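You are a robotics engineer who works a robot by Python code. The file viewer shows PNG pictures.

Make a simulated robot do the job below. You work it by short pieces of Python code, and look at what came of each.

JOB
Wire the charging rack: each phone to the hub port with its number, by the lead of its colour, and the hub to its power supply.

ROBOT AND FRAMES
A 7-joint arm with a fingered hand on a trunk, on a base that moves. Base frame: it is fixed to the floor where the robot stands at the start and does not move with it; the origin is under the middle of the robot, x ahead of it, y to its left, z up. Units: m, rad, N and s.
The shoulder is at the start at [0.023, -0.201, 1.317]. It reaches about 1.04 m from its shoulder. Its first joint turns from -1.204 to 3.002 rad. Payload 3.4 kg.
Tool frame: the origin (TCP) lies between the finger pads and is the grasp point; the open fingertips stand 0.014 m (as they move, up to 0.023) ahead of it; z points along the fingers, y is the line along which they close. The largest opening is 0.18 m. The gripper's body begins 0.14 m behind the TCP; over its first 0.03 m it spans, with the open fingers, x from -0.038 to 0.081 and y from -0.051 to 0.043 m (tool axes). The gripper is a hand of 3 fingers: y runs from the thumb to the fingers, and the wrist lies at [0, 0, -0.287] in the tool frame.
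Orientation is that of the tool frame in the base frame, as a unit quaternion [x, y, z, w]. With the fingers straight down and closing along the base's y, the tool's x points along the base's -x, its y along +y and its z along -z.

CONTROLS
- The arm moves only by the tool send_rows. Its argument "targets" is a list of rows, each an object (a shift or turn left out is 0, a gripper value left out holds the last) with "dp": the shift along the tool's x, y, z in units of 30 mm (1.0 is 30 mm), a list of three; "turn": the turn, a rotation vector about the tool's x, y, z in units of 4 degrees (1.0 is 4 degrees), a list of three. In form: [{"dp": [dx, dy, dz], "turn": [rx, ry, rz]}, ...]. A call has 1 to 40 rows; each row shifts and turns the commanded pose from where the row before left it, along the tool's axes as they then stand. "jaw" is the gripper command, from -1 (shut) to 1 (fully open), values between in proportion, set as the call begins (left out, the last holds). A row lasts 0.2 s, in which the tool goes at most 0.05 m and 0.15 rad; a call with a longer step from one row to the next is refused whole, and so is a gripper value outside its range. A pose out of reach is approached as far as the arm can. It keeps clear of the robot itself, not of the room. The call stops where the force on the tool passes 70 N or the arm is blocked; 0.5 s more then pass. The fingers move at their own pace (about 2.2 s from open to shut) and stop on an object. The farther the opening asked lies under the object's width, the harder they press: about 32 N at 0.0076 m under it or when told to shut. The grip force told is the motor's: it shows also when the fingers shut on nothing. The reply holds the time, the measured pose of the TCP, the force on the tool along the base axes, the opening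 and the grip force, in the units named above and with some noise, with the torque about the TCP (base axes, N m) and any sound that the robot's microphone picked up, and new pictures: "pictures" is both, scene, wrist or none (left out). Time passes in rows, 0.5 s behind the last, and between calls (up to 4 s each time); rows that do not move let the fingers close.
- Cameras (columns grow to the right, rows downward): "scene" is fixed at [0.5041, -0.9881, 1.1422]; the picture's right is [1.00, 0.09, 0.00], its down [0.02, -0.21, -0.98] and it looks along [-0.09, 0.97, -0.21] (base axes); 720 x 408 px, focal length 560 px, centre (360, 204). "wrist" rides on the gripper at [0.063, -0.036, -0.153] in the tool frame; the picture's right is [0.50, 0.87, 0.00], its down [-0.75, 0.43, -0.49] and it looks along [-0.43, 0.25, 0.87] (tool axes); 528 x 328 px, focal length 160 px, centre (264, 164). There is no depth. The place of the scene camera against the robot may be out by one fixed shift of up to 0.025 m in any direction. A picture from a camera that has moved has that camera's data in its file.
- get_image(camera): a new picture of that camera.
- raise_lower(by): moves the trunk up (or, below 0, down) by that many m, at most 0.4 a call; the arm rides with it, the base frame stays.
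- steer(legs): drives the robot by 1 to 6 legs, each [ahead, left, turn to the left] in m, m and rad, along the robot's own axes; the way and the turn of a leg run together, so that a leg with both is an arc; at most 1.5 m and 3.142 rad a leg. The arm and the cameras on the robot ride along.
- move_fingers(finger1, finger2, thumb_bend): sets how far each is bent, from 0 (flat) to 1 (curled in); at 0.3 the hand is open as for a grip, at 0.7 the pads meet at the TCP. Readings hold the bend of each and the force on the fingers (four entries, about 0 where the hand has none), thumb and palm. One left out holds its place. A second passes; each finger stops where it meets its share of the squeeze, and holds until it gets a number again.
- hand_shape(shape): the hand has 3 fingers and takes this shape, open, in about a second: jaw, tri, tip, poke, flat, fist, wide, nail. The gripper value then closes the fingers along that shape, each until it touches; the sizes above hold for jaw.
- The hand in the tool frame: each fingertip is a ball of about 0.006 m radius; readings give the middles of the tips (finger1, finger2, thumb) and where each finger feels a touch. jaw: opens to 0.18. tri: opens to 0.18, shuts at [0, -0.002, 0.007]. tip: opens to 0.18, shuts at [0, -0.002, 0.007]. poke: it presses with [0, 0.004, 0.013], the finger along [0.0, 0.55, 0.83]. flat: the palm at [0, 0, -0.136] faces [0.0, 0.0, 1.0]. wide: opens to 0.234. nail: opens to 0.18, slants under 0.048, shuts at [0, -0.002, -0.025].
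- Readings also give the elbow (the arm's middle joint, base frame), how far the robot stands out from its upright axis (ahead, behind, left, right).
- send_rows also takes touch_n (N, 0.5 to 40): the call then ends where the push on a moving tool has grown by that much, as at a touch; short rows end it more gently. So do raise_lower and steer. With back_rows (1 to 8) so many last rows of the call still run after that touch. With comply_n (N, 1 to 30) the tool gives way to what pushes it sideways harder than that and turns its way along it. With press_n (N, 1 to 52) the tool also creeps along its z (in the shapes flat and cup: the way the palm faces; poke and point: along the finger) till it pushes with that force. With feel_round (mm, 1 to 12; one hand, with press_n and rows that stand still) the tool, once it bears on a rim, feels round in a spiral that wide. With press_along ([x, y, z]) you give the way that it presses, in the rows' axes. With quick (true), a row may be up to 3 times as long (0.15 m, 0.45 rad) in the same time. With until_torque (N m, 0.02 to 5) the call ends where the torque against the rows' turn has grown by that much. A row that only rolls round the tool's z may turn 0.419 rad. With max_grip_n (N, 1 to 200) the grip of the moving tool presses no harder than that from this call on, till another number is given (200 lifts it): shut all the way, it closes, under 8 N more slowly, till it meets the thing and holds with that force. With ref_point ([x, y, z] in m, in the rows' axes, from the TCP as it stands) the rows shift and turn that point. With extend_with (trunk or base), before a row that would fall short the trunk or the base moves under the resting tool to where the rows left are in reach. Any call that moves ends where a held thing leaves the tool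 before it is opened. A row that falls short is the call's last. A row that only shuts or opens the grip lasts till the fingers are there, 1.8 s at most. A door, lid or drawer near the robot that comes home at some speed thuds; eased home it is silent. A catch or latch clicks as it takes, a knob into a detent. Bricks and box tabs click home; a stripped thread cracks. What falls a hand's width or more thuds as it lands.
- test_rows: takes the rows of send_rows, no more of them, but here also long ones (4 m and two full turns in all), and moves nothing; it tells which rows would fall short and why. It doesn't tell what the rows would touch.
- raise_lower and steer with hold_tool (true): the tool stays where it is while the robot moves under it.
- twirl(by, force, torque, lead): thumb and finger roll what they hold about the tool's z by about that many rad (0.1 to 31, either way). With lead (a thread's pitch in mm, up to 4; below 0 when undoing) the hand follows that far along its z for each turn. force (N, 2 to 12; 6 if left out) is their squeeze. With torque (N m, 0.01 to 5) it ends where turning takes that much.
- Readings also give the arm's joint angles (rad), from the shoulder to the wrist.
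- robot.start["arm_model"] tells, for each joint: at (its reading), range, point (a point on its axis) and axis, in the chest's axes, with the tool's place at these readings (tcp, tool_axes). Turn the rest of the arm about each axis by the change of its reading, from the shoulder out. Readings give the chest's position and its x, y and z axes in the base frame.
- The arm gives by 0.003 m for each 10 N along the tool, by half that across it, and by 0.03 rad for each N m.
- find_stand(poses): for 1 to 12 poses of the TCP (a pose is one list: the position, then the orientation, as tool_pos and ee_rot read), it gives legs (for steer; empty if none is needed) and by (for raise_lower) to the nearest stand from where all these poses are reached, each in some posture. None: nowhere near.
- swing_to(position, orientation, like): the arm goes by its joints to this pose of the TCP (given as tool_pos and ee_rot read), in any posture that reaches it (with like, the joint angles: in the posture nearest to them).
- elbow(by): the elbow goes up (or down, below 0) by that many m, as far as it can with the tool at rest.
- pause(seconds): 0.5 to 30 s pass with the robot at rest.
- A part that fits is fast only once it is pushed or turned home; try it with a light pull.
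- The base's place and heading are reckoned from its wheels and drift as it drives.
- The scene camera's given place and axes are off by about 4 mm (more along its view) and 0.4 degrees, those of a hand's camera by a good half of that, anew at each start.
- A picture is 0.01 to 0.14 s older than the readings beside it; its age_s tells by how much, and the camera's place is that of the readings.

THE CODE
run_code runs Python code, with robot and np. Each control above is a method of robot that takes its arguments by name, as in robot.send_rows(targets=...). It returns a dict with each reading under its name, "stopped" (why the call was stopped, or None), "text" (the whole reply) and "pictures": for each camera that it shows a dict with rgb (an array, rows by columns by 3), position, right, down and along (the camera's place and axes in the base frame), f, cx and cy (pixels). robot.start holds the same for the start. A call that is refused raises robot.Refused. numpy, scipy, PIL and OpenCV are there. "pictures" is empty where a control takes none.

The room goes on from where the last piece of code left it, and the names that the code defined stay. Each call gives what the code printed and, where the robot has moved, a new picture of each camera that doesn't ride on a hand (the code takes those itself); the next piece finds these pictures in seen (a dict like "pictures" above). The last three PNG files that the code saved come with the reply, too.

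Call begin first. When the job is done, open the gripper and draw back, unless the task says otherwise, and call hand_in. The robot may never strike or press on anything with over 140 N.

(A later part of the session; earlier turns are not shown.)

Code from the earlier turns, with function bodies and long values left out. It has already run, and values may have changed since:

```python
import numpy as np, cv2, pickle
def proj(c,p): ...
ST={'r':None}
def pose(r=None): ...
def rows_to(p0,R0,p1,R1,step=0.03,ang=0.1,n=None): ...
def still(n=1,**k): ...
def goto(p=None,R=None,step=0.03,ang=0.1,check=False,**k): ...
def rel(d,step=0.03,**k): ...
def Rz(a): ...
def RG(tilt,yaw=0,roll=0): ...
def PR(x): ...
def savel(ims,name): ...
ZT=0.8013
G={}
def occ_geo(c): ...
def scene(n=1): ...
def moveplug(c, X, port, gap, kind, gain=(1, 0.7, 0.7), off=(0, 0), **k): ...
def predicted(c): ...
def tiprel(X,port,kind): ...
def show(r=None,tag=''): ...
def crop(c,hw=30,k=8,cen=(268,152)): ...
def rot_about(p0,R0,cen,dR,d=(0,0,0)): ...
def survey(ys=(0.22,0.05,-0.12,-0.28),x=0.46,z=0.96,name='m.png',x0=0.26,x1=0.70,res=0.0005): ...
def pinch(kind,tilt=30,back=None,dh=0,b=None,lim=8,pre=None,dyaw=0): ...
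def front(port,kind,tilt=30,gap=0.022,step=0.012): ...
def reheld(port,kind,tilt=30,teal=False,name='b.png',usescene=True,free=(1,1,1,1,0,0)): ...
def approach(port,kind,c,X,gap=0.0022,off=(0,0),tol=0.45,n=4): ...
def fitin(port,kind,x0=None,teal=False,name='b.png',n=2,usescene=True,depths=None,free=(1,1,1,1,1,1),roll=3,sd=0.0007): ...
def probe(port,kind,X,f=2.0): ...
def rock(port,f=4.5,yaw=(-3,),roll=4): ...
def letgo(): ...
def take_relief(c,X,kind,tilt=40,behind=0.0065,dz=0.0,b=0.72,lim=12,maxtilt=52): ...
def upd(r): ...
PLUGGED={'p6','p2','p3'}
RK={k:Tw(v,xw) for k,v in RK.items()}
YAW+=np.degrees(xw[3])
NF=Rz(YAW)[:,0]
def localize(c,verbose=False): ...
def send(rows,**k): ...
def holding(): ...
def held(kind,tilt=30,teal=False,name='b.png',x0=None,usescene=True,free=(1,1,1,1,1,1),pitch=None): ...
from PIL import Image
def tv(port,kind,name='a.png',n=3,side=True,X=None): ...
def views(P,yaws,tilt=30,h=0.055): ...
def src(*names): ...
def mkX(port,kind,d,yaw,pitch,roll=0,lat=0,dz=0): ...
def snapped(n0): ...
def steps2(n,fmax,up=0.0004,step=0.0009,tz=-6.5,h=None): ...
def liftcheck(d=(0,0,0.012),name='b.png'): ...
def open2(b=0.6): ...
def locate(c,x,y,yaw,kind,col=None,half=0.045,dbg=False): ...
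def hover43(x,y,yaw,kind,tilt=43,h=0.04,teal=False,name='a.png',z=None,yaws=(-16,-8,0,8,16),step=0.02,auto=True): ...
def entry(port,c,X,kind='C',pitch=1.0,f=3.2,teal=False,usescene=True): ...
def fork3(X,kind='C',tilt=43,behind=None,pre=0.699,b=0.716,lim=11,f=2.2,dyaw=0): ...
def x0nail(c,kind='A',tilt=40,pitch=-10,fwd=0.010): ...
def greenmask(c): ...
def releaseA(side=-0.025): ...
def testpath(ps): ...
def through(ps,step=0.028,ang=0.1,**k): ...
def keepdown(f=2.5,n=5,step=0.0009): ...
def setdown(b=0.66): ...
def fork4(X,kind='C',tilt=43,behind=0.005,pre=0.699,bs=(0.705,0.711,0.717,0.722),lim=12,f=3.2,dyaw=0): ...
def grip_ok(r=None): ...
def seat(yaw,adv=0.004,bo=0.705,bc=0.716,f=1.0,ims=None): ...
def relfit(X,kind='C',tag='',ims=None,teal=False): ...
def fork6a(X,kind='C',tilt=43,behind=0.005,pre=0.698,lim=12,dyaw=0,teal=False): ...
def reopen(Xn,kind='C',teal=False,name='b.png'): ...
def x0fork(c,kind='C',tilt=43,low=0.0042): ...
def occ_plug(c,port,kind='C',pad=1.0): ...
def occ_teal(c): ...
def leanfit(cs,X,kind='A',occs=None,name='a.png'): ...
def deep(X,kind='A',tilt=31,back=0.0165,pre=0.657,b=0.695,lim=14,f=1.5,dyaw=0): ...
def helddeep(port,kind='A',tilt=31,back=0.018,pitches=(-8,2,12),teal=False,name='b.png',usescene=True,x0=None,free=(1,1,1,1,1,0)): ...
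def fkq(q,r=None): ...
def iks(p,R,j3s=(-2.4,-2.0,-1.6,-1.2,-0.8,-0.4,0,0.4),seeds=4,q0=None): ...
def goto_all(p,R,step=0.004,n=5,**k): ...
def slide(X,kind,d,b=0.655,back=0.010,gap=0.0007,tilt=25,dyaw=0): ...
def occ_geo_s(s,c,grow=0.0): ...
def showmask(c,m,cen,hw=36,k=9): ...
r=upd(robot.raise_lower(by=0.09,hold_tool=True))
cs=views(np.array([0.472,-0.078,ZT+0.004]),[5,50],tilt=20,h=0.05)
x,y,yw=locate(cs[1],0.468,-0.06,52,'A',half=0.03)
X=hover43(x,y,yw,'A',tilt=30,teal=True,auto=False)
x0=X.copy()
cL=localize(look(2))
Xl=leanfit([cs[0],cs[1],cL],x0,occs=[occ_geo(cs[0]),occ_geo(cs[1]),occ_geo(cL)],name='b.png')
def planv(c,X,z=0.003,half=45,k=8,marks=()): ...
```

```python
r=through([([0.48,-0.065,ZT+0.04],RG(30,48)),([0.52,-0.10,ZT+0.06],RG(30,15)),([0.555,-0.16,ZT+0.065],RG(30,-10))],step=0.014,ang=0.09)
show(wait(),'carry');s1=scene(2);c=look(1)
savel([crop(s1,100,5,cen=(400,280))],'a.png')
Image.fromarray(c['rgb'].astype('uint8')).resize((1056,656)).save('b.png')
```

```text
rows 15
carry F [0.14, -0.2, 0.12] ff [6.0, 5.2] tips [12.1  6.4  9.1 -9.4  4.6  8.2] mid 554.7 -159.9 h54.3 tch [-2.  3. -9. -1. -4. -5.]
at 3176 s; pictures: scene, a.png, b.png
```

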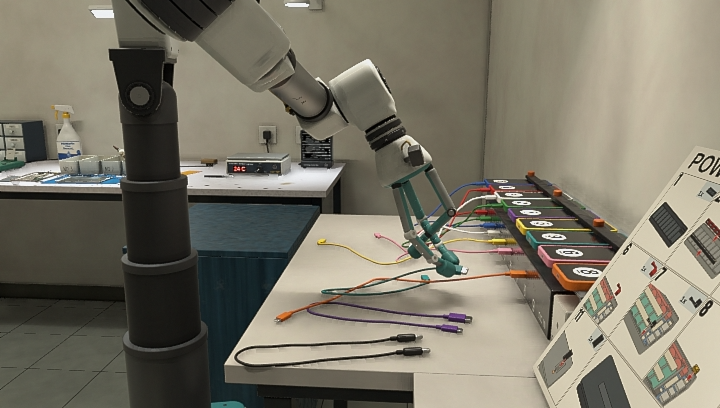

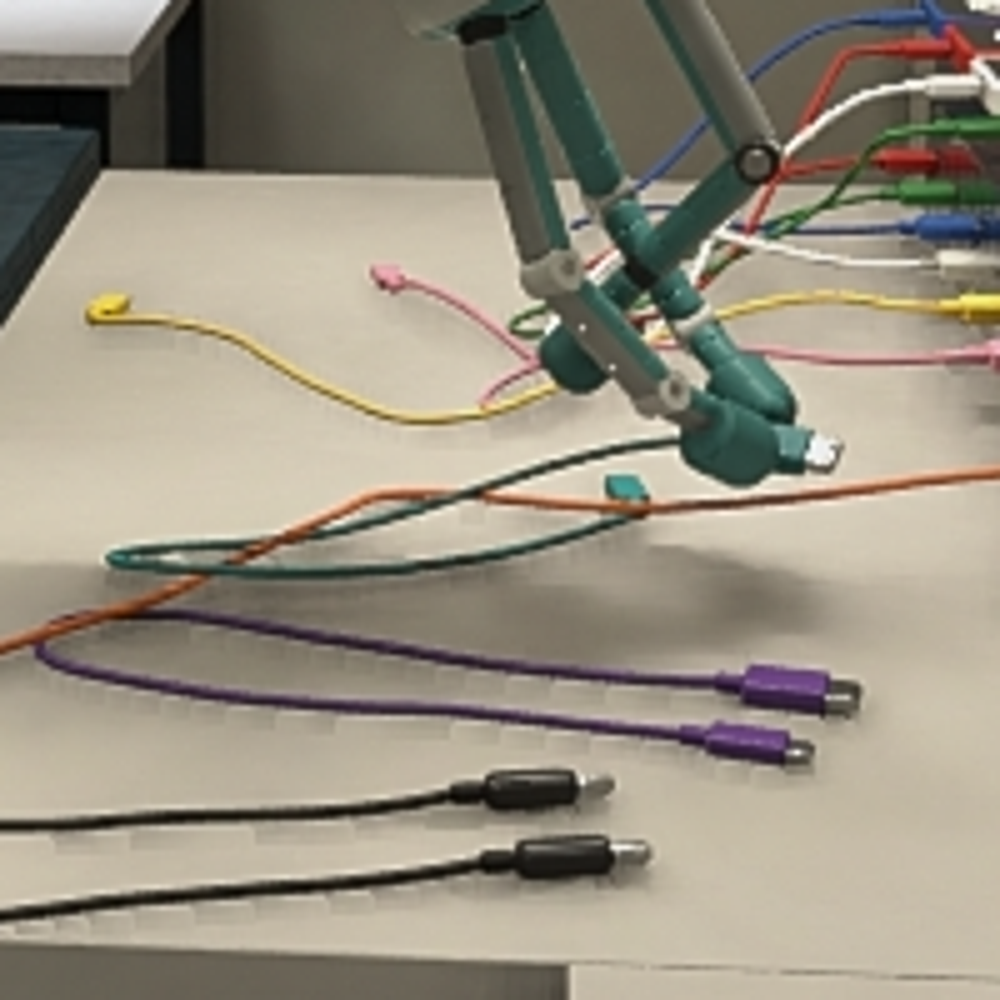

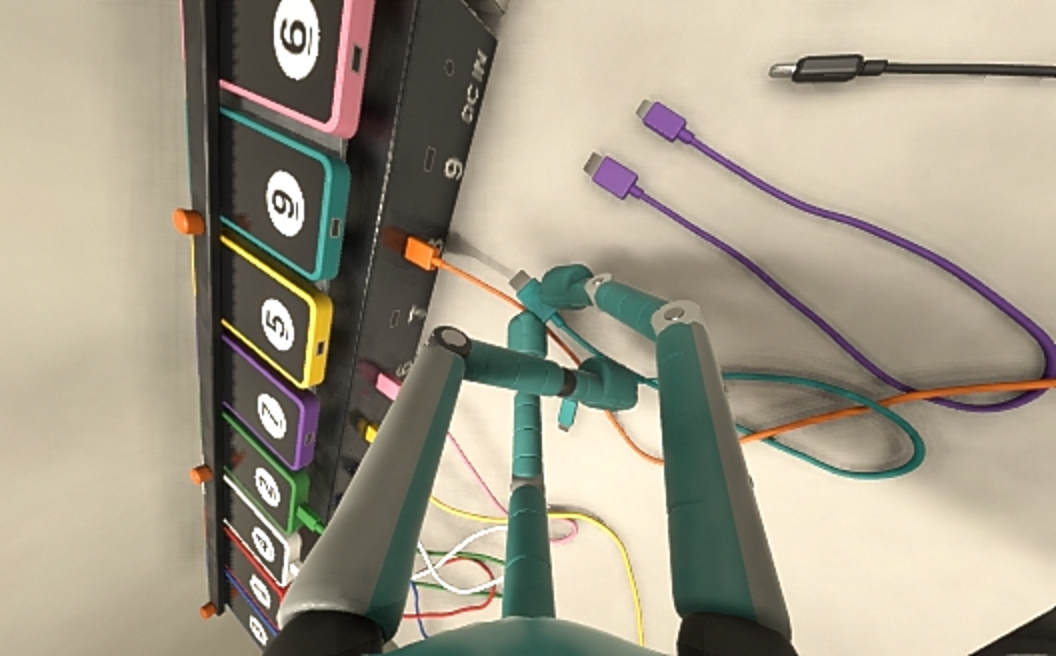

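```python
through([([0.585,-0.195,ZT+0.06],RG(30,-3))],step=0.014,ang=0.08)
front('p9','A');holding()
_occ_geo_s=occ_geo_s
def occ_geo_s(s,c): return _occ_geo_s(s,c,0.001)
c=localize(look(2));x0=x0nail(c,tilt=30,pitch=-5,fwd=0.011);x0[5]=12
c,X=held('A',tilt=30,teal=True,x0=x0);print(tiprel(X,'p9','A'))
s=scene(3);uv=proj(s,X[:3][None])[0]
savel([crop(c,28,11),crop(s,22,14,cen=(int(uv[0]),int(uv[1])))],'a.png')
```

```text
rows 4
front F [-0.41, 0.3, 0.29] ff [6.0, 5.3] tips [12.7  7.7  9.3 -9.4  4.6  8.2] mid 627.8 -209.0 h45.9 tch [ 1.  4. -7.  0. -3. -4.]  
held [ 0.6418 -0.2116  0.8411 -9.3366 -2.9628 17.0856] rel ang [-10.   -3.1  16.9] guess [-7.   0.   5.7] rms 0.48 pinch in plug [-13.9   2.    6.8]
[-17.2205  -5.5756   0.6194]
at 3179 s; pictures: scene, b.png, a.png
```

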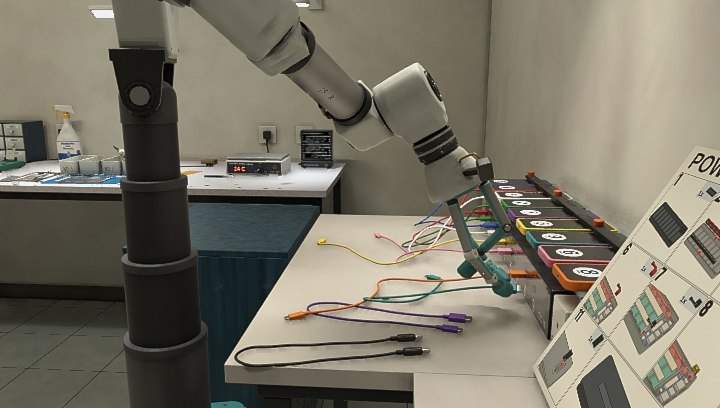

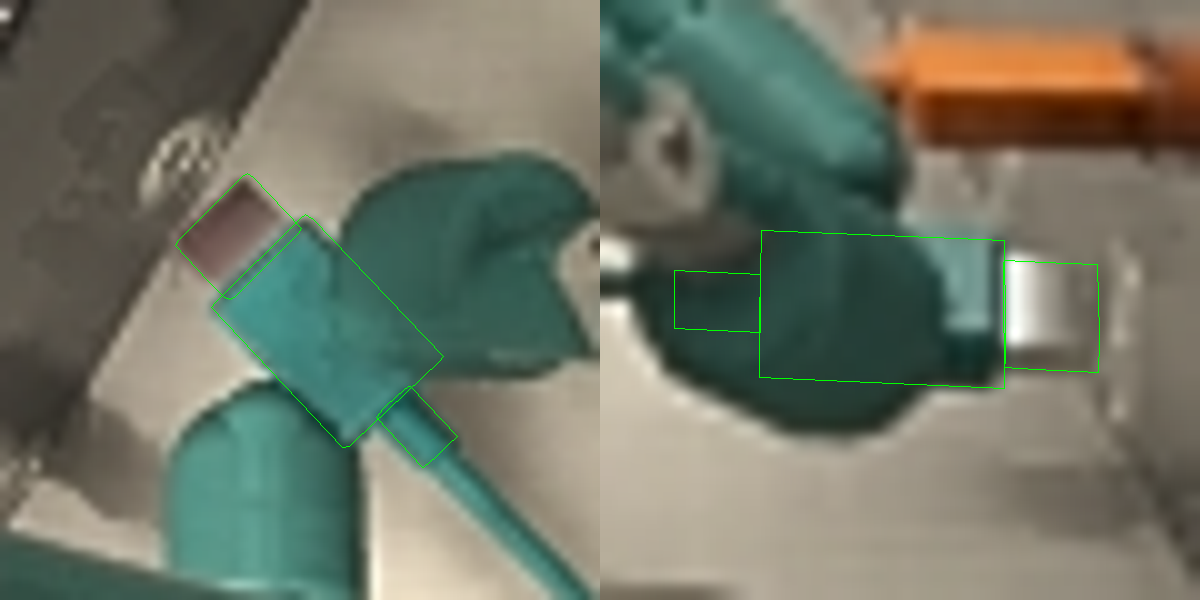

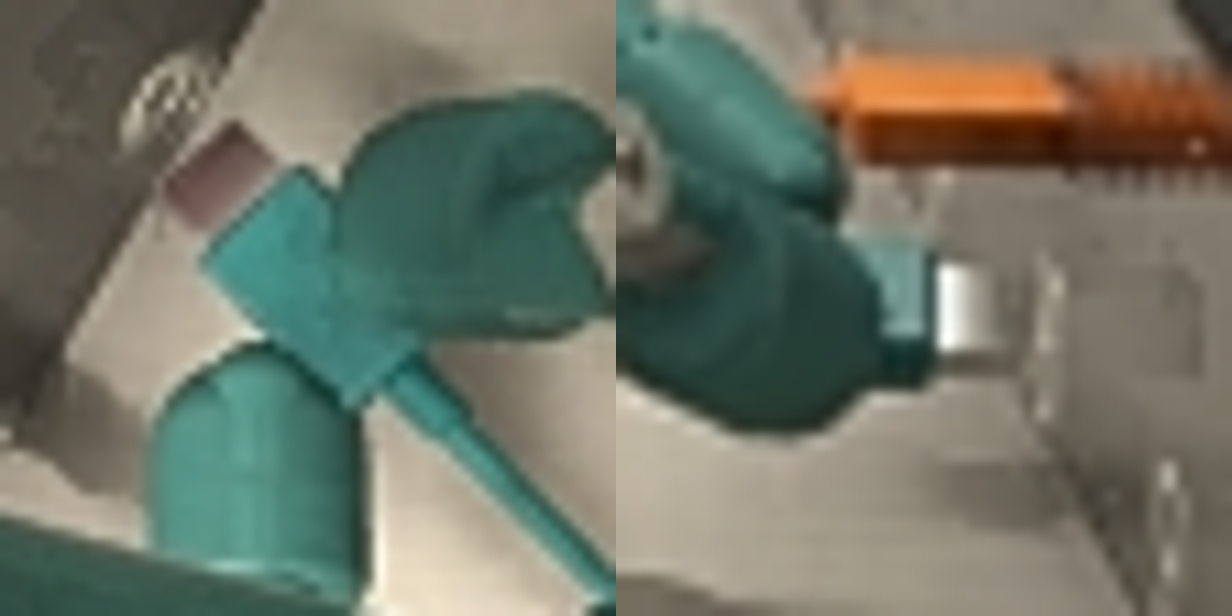

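```python
moveplug(c,X,'p9',0.008,'A',gain=(1,1,1));show(wait(),'rolled');holding()
c,X=reheld('p9','A',teal=True,free=(1,1,1,1,1,1))
```

```text
rolled F [-0.09, -0.07, -0.72] ff [5.9, 5.4] tips [10.8  8.2  9.4 -9.4  4.6  8.2] mid 637.3 -204.6 h47.1 tch [ 0. -0. -7.  0. -5. -3.]  
pred [-7.2  0.6  0.6] fit [-7.4  0.5  0.1] [-0.1  0.8  2.7] rms 0.48
at 3182 s; pictures: scene, b.png
```

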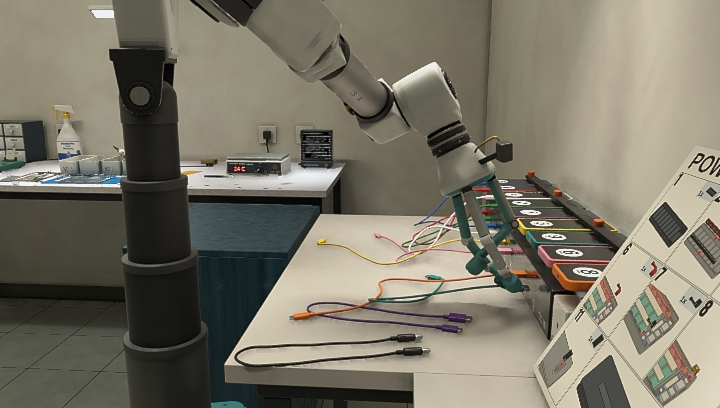

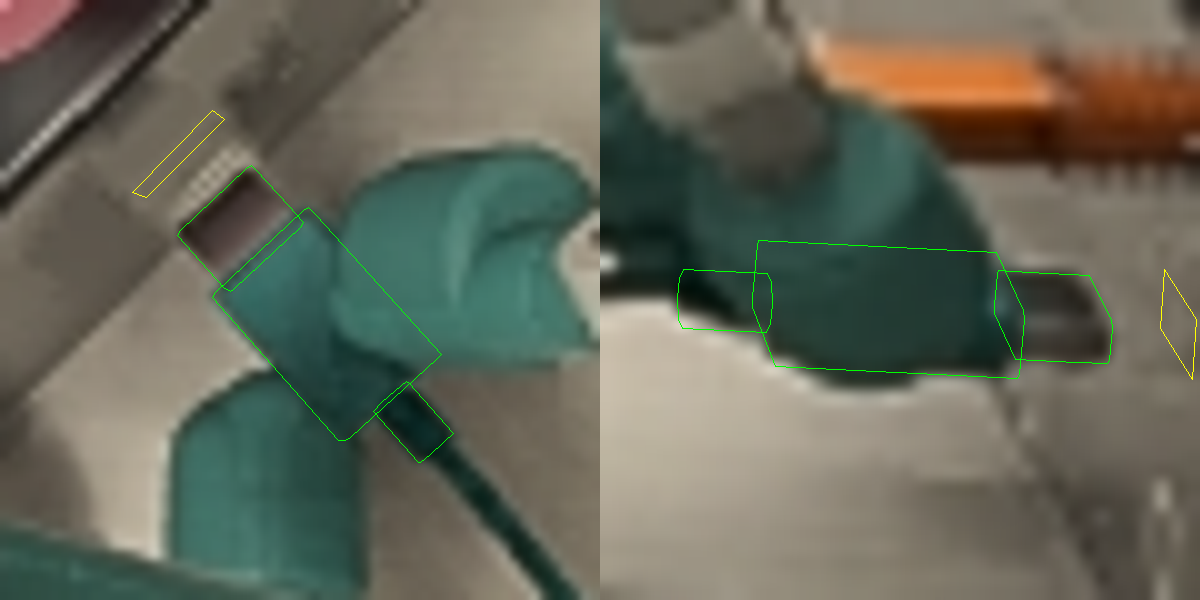

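```python
c,X=approach('p9','A',c,X,tol=0.6)
probe('p9','A',X,2.0)
c=localize(look(),False);Xp=predicted(c);print('pred',tiprel(Xp,'p9','A'))
rock('p9',f=2.2,yaw=(2,),roll=5)
c=localize(look(),False);Xp=predicted(c);print('pred',tiprel(Xp,'p9','A'))
c,X=fitin('p9','A',Xp-[0.001,0,0,0,0,0],sd=0.0015,teal=True)
c_=tv('p9','A')
```

```text
appr [-2.5 -0.1 -0.5]
touch F [-1.8, 0.66, 0.09] ff [5.9, 5.6] tips [10.7  8.7  9.4 -9.4  4.6  8.2] mid 644.2 -204.2 h46.3 tch [-0. -0. -8.  0. -5. -5.]  
pred [ 1.1596 -0.3635 -0.4309]
rock F [-2.87, 0.39, -0.06] ff [5.9, 5.7] tips [11.6  9.5  9.4 -9.4  4.6  8.2] mid 647.1 -206.0 h45.2 tch [-1.  1. -7. -0. -5. -3.]  
pred [ 2.9454  0.0262 -0.957 ]
fit [-1.8 -1.3 -0. ] rms 0.58 tip [ 1.6 -1.4 -0.3]
at 3191 s; pictures: scene, b.png, a.png
```

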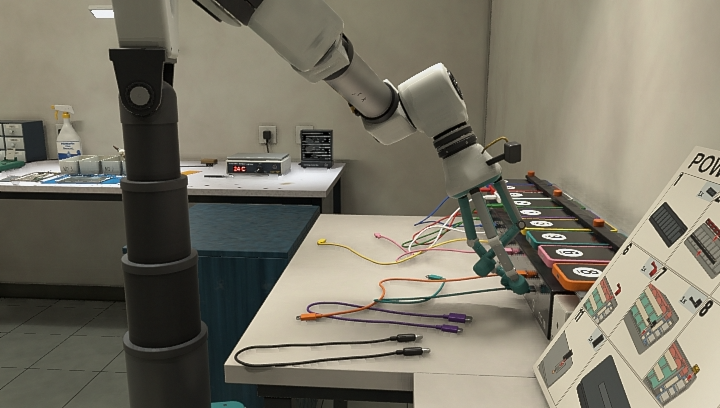

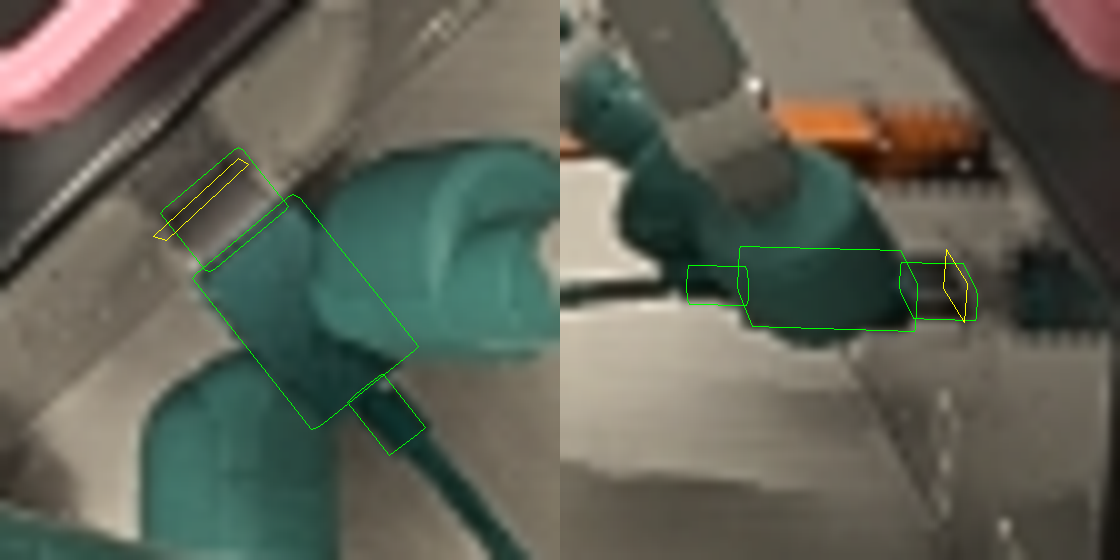

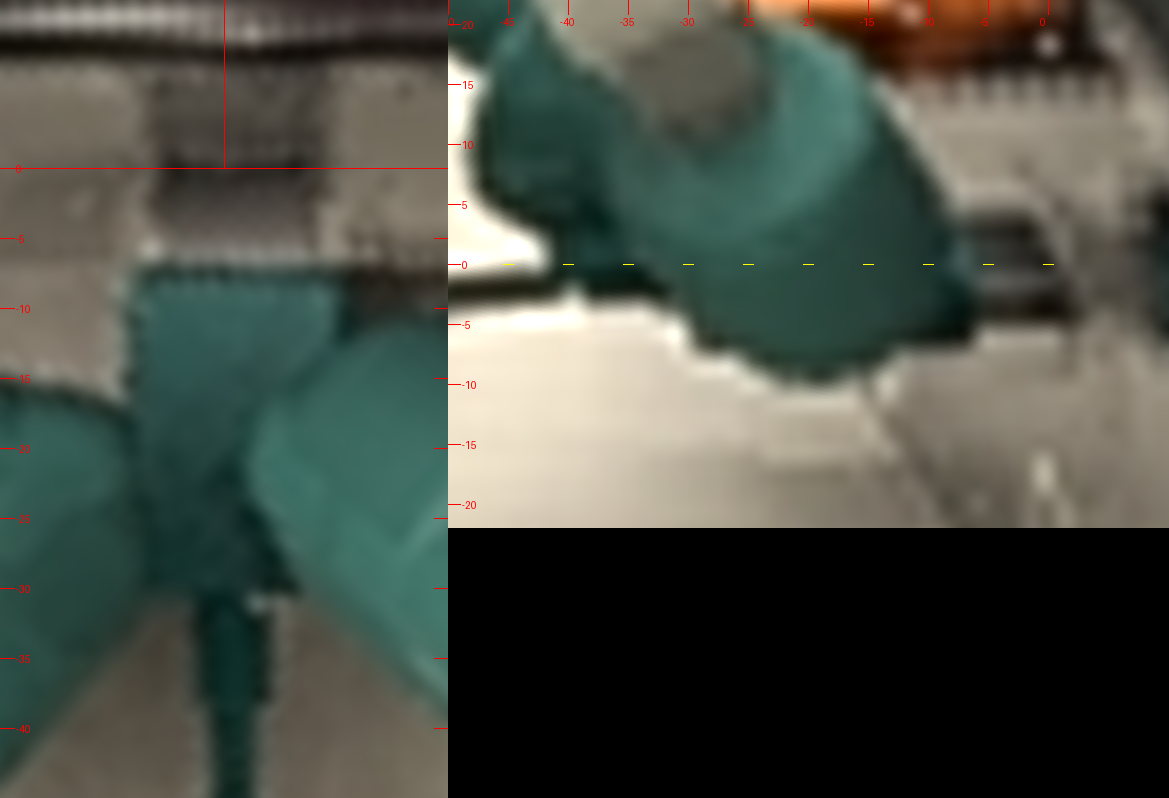

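```python
rock('p9',f=3.0,yaw=(-2,),roll=4)
c_=tv('p9','A',name='c.png')
letgo()
goto(pose()[0]+[-0.004,-0.002,0.0],RG(35,YAW),step=0.005,ang=0.06);still(1)
c,X=fitin('p9','A',mkX('p9','A',0.0016,1,-6),depths=np.arange(0.0005,0.003,0.0005),teal=True)
c_=tv('p9','A')
```

```text
rock F [-1.43, 1.21, 0.14] ff [5.6, 5.4] tips [11.6  9.5  9.4 -9.4  4.6  8.2] mid 647.7 -206.2 h45.1 tch [-1.  0. -6. -0. -5. -5.]  
fit [ -5.3 -11.6   4.1] rms 0.45 tip [ 1.1  0.1 -0.5]
at 3201 s; pictures: scene, c.png, b.png, a.png
```

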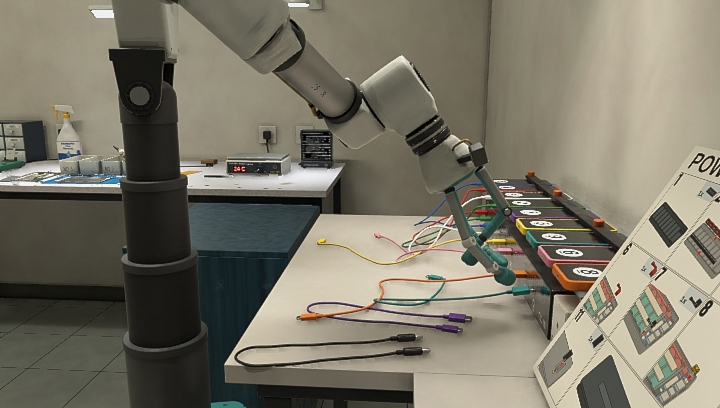

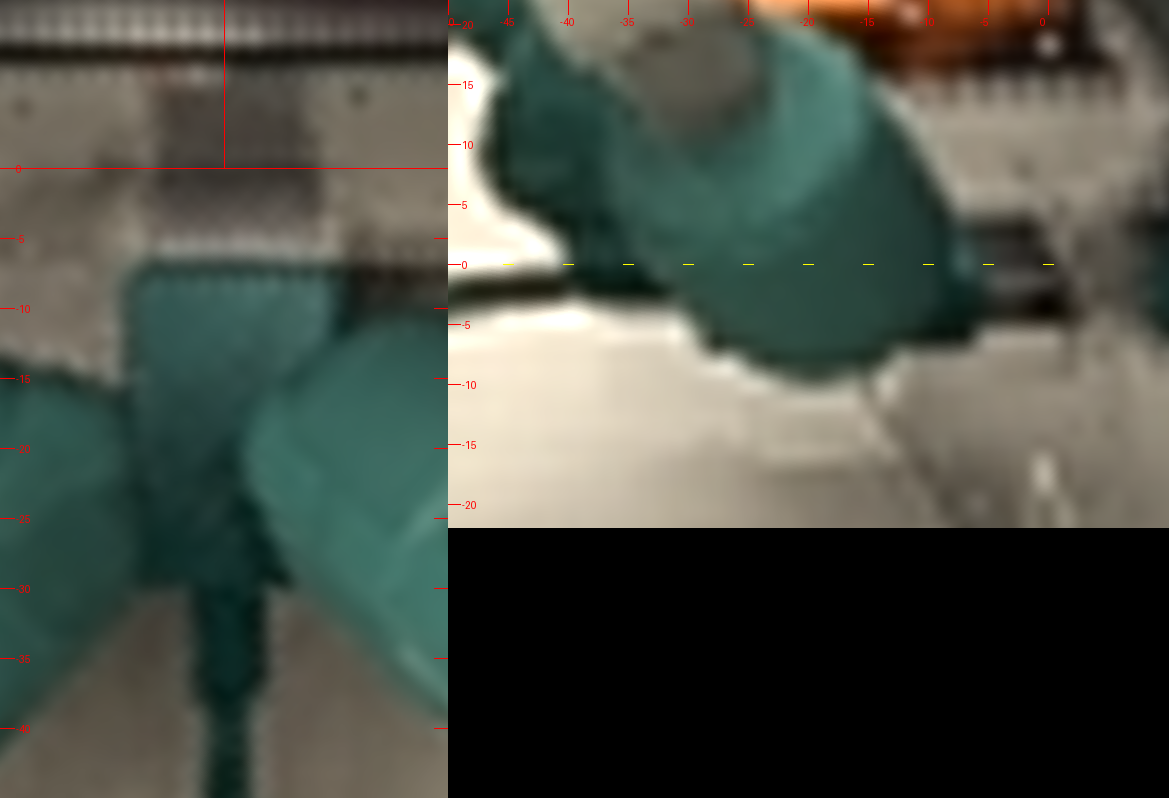

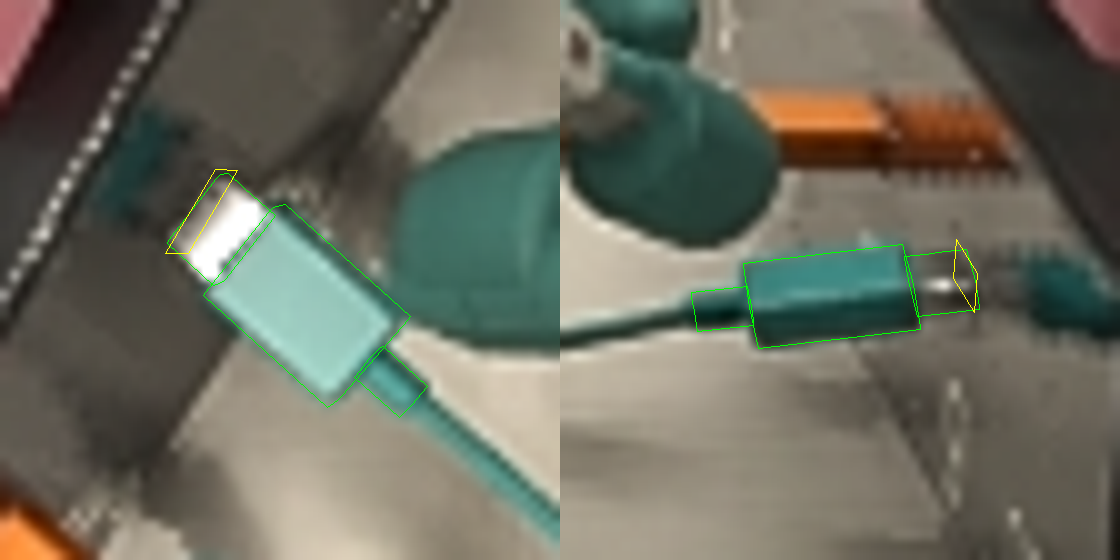

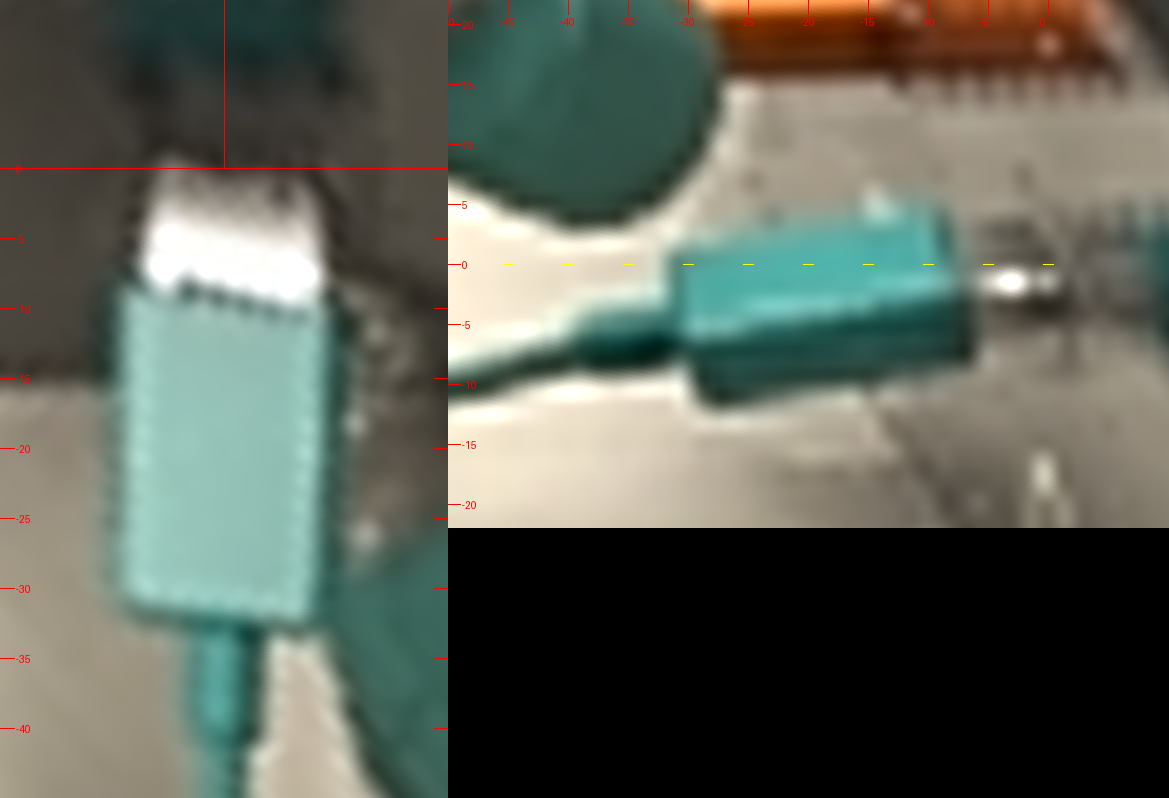

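```python
c2=take_relief(c,X,'A',tilt=40,dz=-0.001,maxtilt=49)
c,X=fitin('p9','A',X,teal=True)
```

```text
relief F [-0.54, 0.4, -0.29] ff [5.9, 6.1] tips [ 6.4  3.6  6.3 -7.6  2.7  6.2] mid 632.7 -203.4 h32.8 tch [-1.  3. -0. -1. -4. -0.]  
fit [-4.9 -9.3  7.8] rms 0.36 tip [ 0.7 -0.  -0.5]
at 3208 s; pictures: scene, b.png
```

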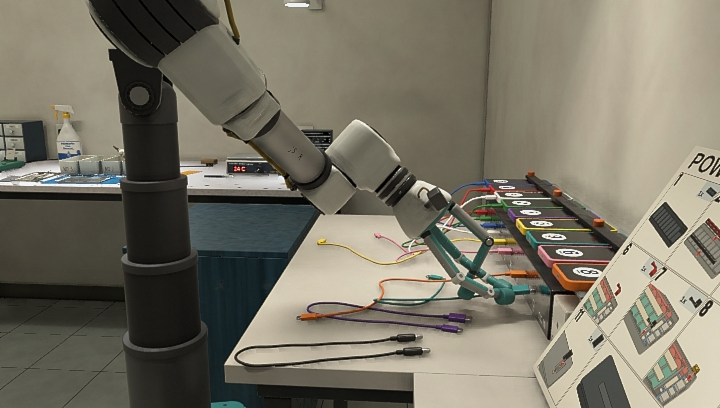

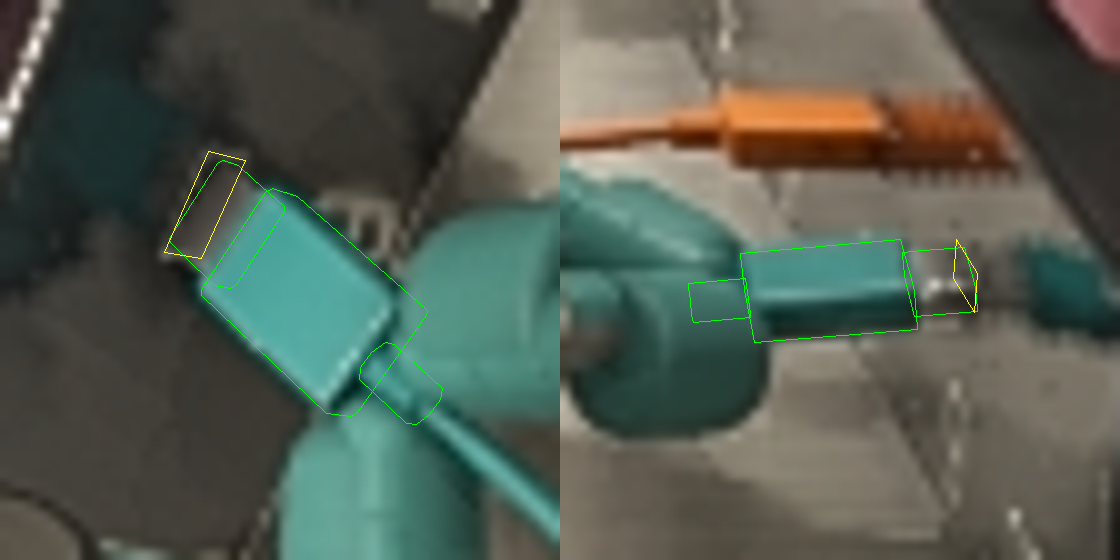

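```python
def straighten3(c,X,port,press=2,gr=0.8):
    dR=PR([0,0,0,YAW,0,X[5]*(1-gr)])@PR(X).T
    p1,R1=rot_about(c['p'],c['R'],RK[port]+NF*0.001,dR)
    r=send(rows_to(c['p'],c['R'],p1,R1,ang=0.025),press_n=press,press_along=list(R1.T@NF));show(wait(),'straight')
straighten3(c,X,'p9',press=2.0)
c,X=fitin('p9','A',mkX('p9','A',0.001,0,-1,roll=2),teal=True,sd=0.001)
c_=tv('p9','A')
```

```text
straight F [0.58, -0.1, -0.37] ff [5.7, 5.9] tips [ 6.4  3.6  6.3 -5.4  3.9  5.7] mid 630.7 -208.4 h38.5 tch [-0.  3. -0. -0. -3. -0.]  
fit [ 0.7 -0.7  4.6] rms 0.36 tip [ 0.8 -0.1 -0.3]
at 3211 s; pictures: scene, b.png, a.png
```

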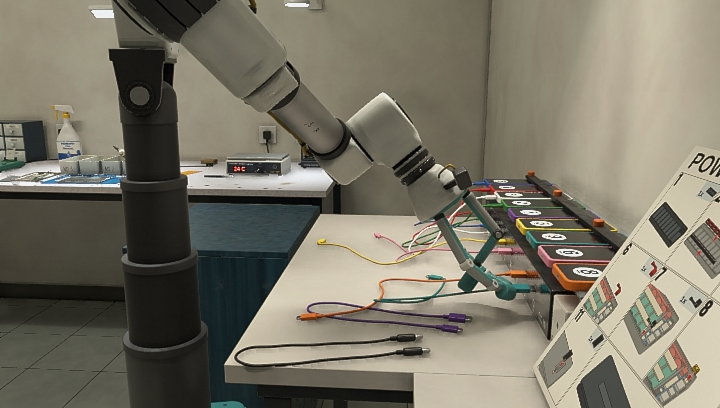

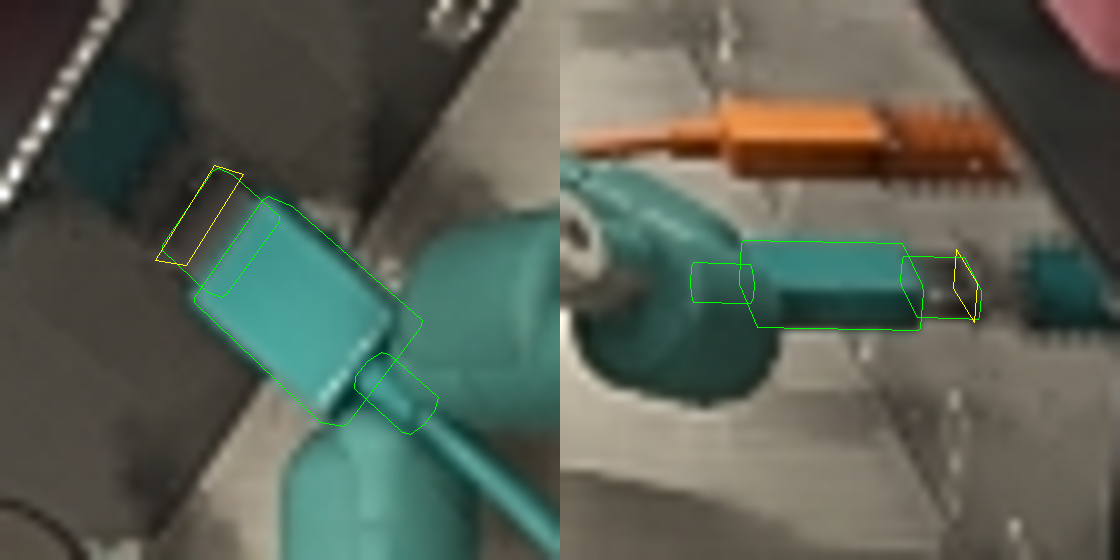

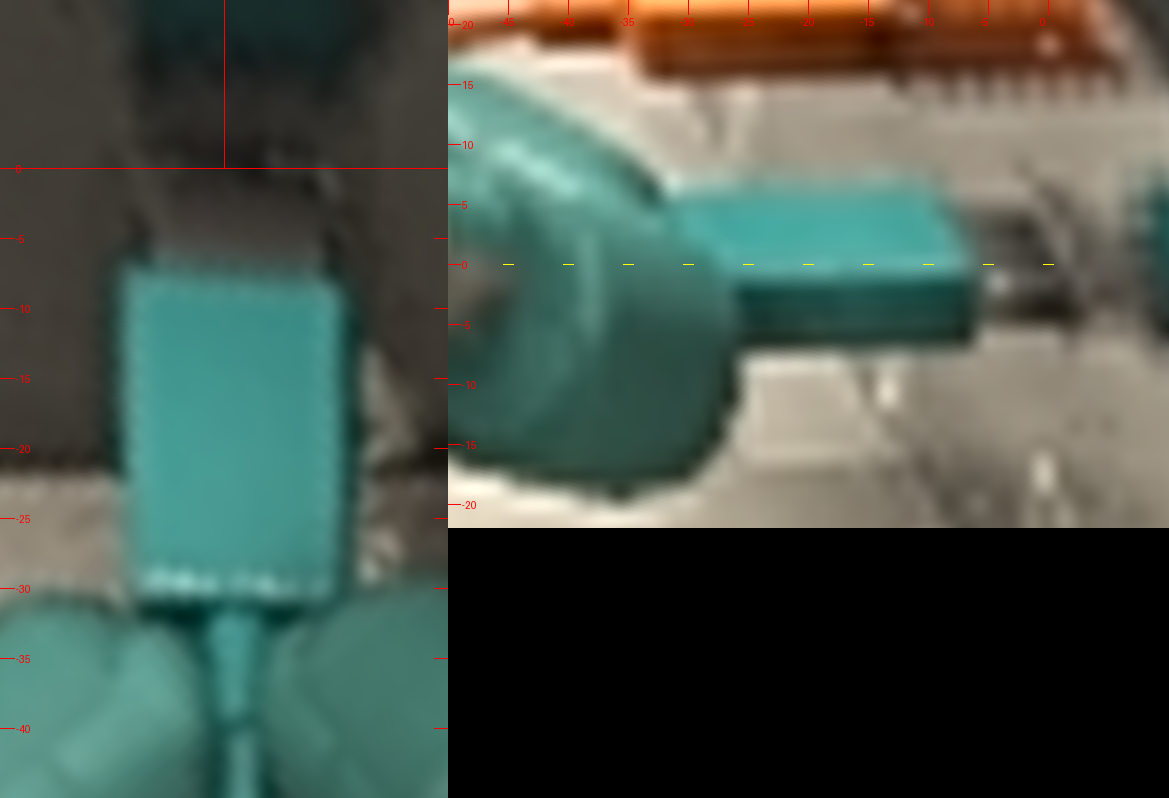

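```python
steps2(10,7.0,up=0.0003,h=RK['p9'][2]-0.0002,step=0.001)
c_=tv('p9','A')
```

```text
q0 F [-2.58, 0.11, -0.46] ff [6.5, 6.3] tips [ 7.6  5.4  5.9 -5.4  3.9  5.7] mid 630.5 -209.5 h39.8 tch [ 1.  4. -0.  1. -4. -0.]  
q1 F [-4.24, -0.16, -0.27] ff [6.9, 6.7] tips [ 8.4  5.1  5.7 -5.9  5.   6.5] mid 632.0 -209.0 h39.2 tch [ 1.  4. -1. -1. -4.  1.]  
q2 F [-4.61, 0.24, -0.4] ff [6.9, 6.9] tips [ 8.1  6.1  6.1 -5.9  5.   6.5] mid 631.5 -210.4 h38.2 tch [ 1.  4. -1. -1. -3.  1.]  
q3 F [-5.59, 0.43, -0.15] ff [7.3, 7.3] tips [ 8.1  6.1  6.1 -6.1  6.1  6.3] mid 633.2 -208.9 h38.7 tch [ 1.  3. -2.  1. -3.  2.]  
q4 F [-6.65, 0.05, -0.32] ff [7.6, 7.6] tips [ 8.3  6.9  6.2 -5.4  7.3  5.8] mid 631.4 -208.7 h40.1 tch [ 2.  3. -1.  1. -2.  1.]  
q5 F [-6.77, 0.26, -0.4] ff [7.7, 8.0] tips [ 8.3  6.9  6.2 -5.4  7.3  5.8] mid 631.8 -208.8 h40.0 tch [ 2.  4. -1.  2. -2.  1.]  
q6 F [-7.55, -0.14, -0.23] ff [6.9, 7.1] tips [ 7.6  8.   7.2 -7.   7.9  5.7] mid 634.0 -208.7 h38.6 tch [ 3.  3. -1.  1. -3. -0.]
at 3218 s; pictures: scene, a.png
```

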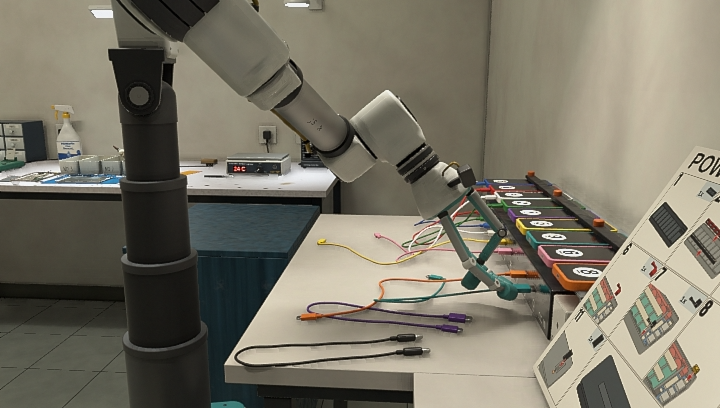

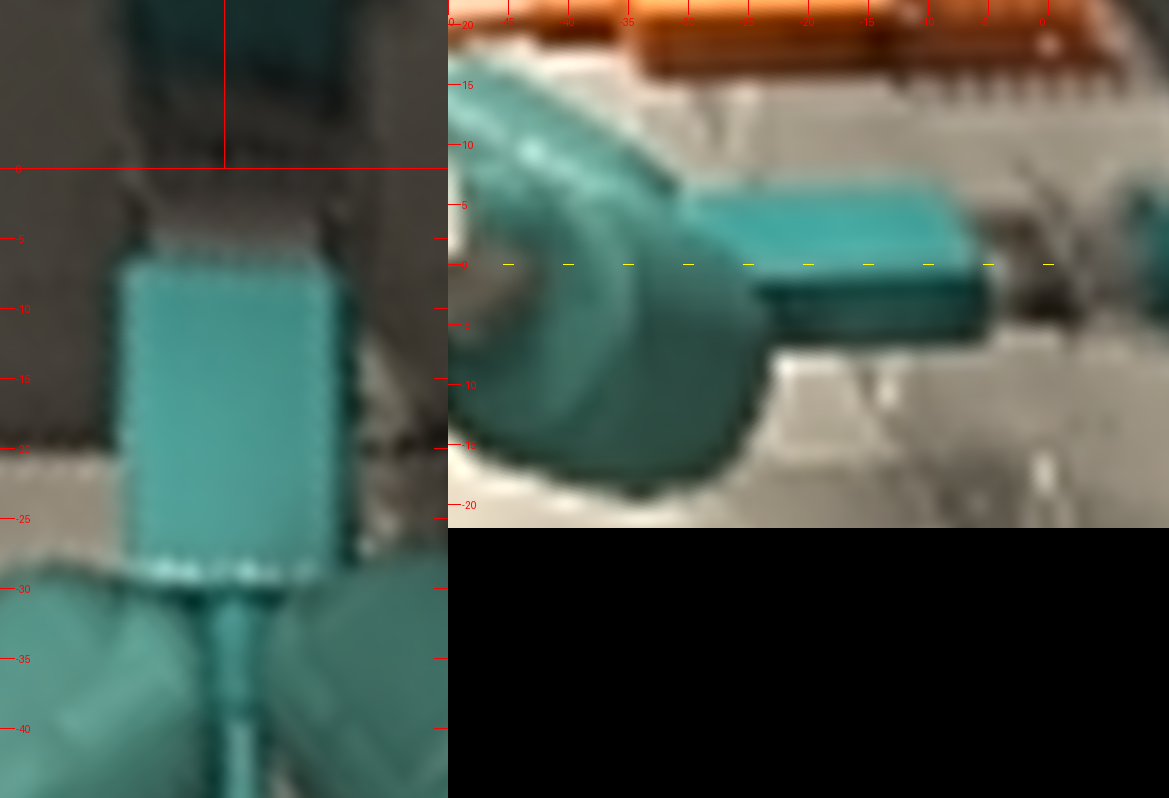

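```python
ok=steps2(18,13,up=0.0003,h=RK['p9'][2]-0.0002,step=0.001)
if ok: steps2(3,10.8)
c_=tv('p9','A')
```

```text
q0 F [-8.57, -0.31, -0.12] ff [7.2, 7.5] tips [ 6.8  8.2  7.8 -6.8  9.1  5.7] mid 633.7 -208.0 h38.6 tch [ 1.  2. -1.  3. -2.  0.]  
q1 F [-9.18, -0.2, -0.05] ff [7.6, 7.7] tips [ 6.8  8.2  7.8 -6.8  9.1  5.7] mid 633.3 -208.4 h38.2 tch [ 1.  2. -2.  2. -3.  1.]  
q2 F [-10.65, -0.26, -0.01] ff [8.2, 8.0] tips [ 6.9  9.9  6.9 -7.4 10.3  7. ] mid 632.7 -207.7 h38.4 tch [ 2.  2. -2.  1. -3.  1.]  
q3 F [-9.3, -0.87, -0.34] ff [7.9, 8.1] tips [ 8.3 10.6  6.4 -7.4 10.3  7. ] mid 632.3 -210.0 h39.9 tch [ 4.  3. -3.  1. -3.  0.]  
q4 F [-10.52, -1.35, -0.46] ff [8.4, 8.4] tips [ 8.3 10.6  6.4 -7.4 10.3  7. ] mid 635.1 -209.8 h38.3 tch [ 3.  3. -2.  2. -3. -0.]  
q5 F [-11.02, -0.98, -0.53] ff [8.7, 8.5] tips [ 8.3 10.6  6.4 -6.  10.2  6.6] mid 635.0 -210.3 h40.0 tch [ 3.  3. -2.  2. -2.  0.]  
q6 F [-11.72, -0.94, -0.5] ff [9.1, 8.8] tips [ 7.9 11.3  7.2 -6.  10.2  6.6] mid 636.1 -210.2 h39.5 tch [ 2.  2. -1.  2. -2.  0.]  
q7 F [-12.34, -0.72, -0.42] ff [9.4, 9.1] tips [ 7.9 11.3  7.2 -6.  10.2  6.6] mid 637.0 -210.6 h39.9 tch [ 3.  2. -1.  1. -2. -1.]  
   >> heard: snap
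q8 F [-9.56, -0.75, -0.54] ff [7.9, 8.3] tips [ 7.9 11.3  7.2 -6.  10.2  6.6] mid 640.0 -209.5 h40.6 tch [ 3.  1. -1.  2. -2.  0.]  
SNAP
q0 F [-10.59, -0.05, -0.7] ff [8.0, 8.7] tips [ 7.9 11.3  7.2 -6.  10.2  6.6] mid 640.3 -209.7 h40.1 tch [ 3.  2. -2.  2. -2.  0.]  
q1 F [-10.65, -0.64, -0.59] ff [8.2, 9.2] tips [ 7.9 11.3  7.2 -6.  10.2  6.6] mid 640.5 -209.6 h40.5 tch [ 3.  2. -1.  1. -2. -1.]  
q2 F [-11.39, -0.53, -1.35] ff [8.7, 9.1] tips [ 7.9 11.3  7.2 -6.  10.2  6.6] mid 640.5 -209.4 h40.8 tch [ 3.  2. -2.  1. -2. -1.]
at 3229 s; pictures: scene, a.png
```

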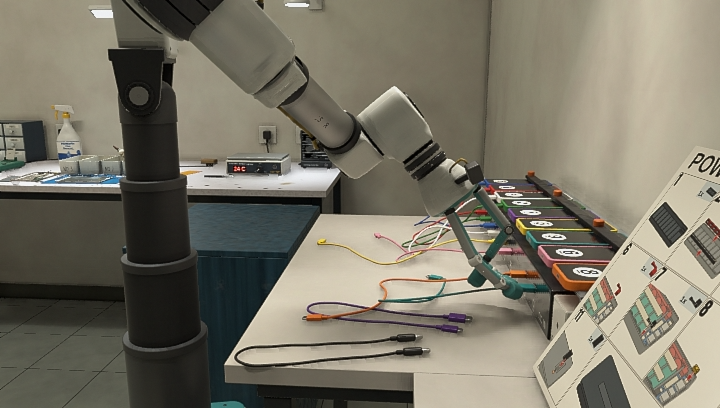

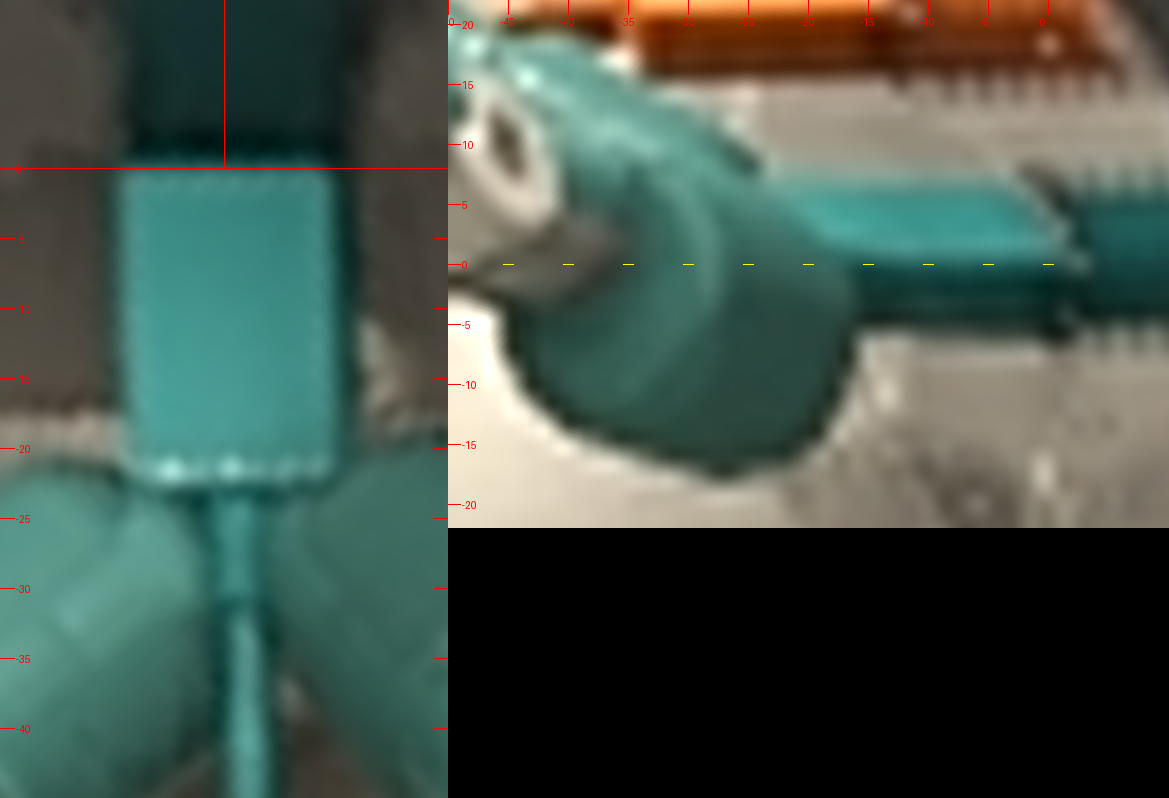

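```python
releaseA();PLUGGED.add('p9');rel([-0.02,0,0.03],step=0.01);rel([-0.05,0,0.07],step=0.02)
survey(ys=(0.0,-0.14,-0.27),x=0.47,z=0.98)
print(G['map'] if not hasattr(G['map'],'shape') and len(str(G['map']))<200 else type(G['map']))
```

```text
eased F [-3.29, -0.17, -1.37] ff [6.0, 7.1] tips [ 7.1  7.6  6.2 -7.1  7.9  6.7] mid 638.9 -209.1 h41.3 tch [ 3.  2. -2.  1. -3. -0.]  
(0.7, 0.2, 0.0005)
at 3250 s; pictures: scene, m.png
```

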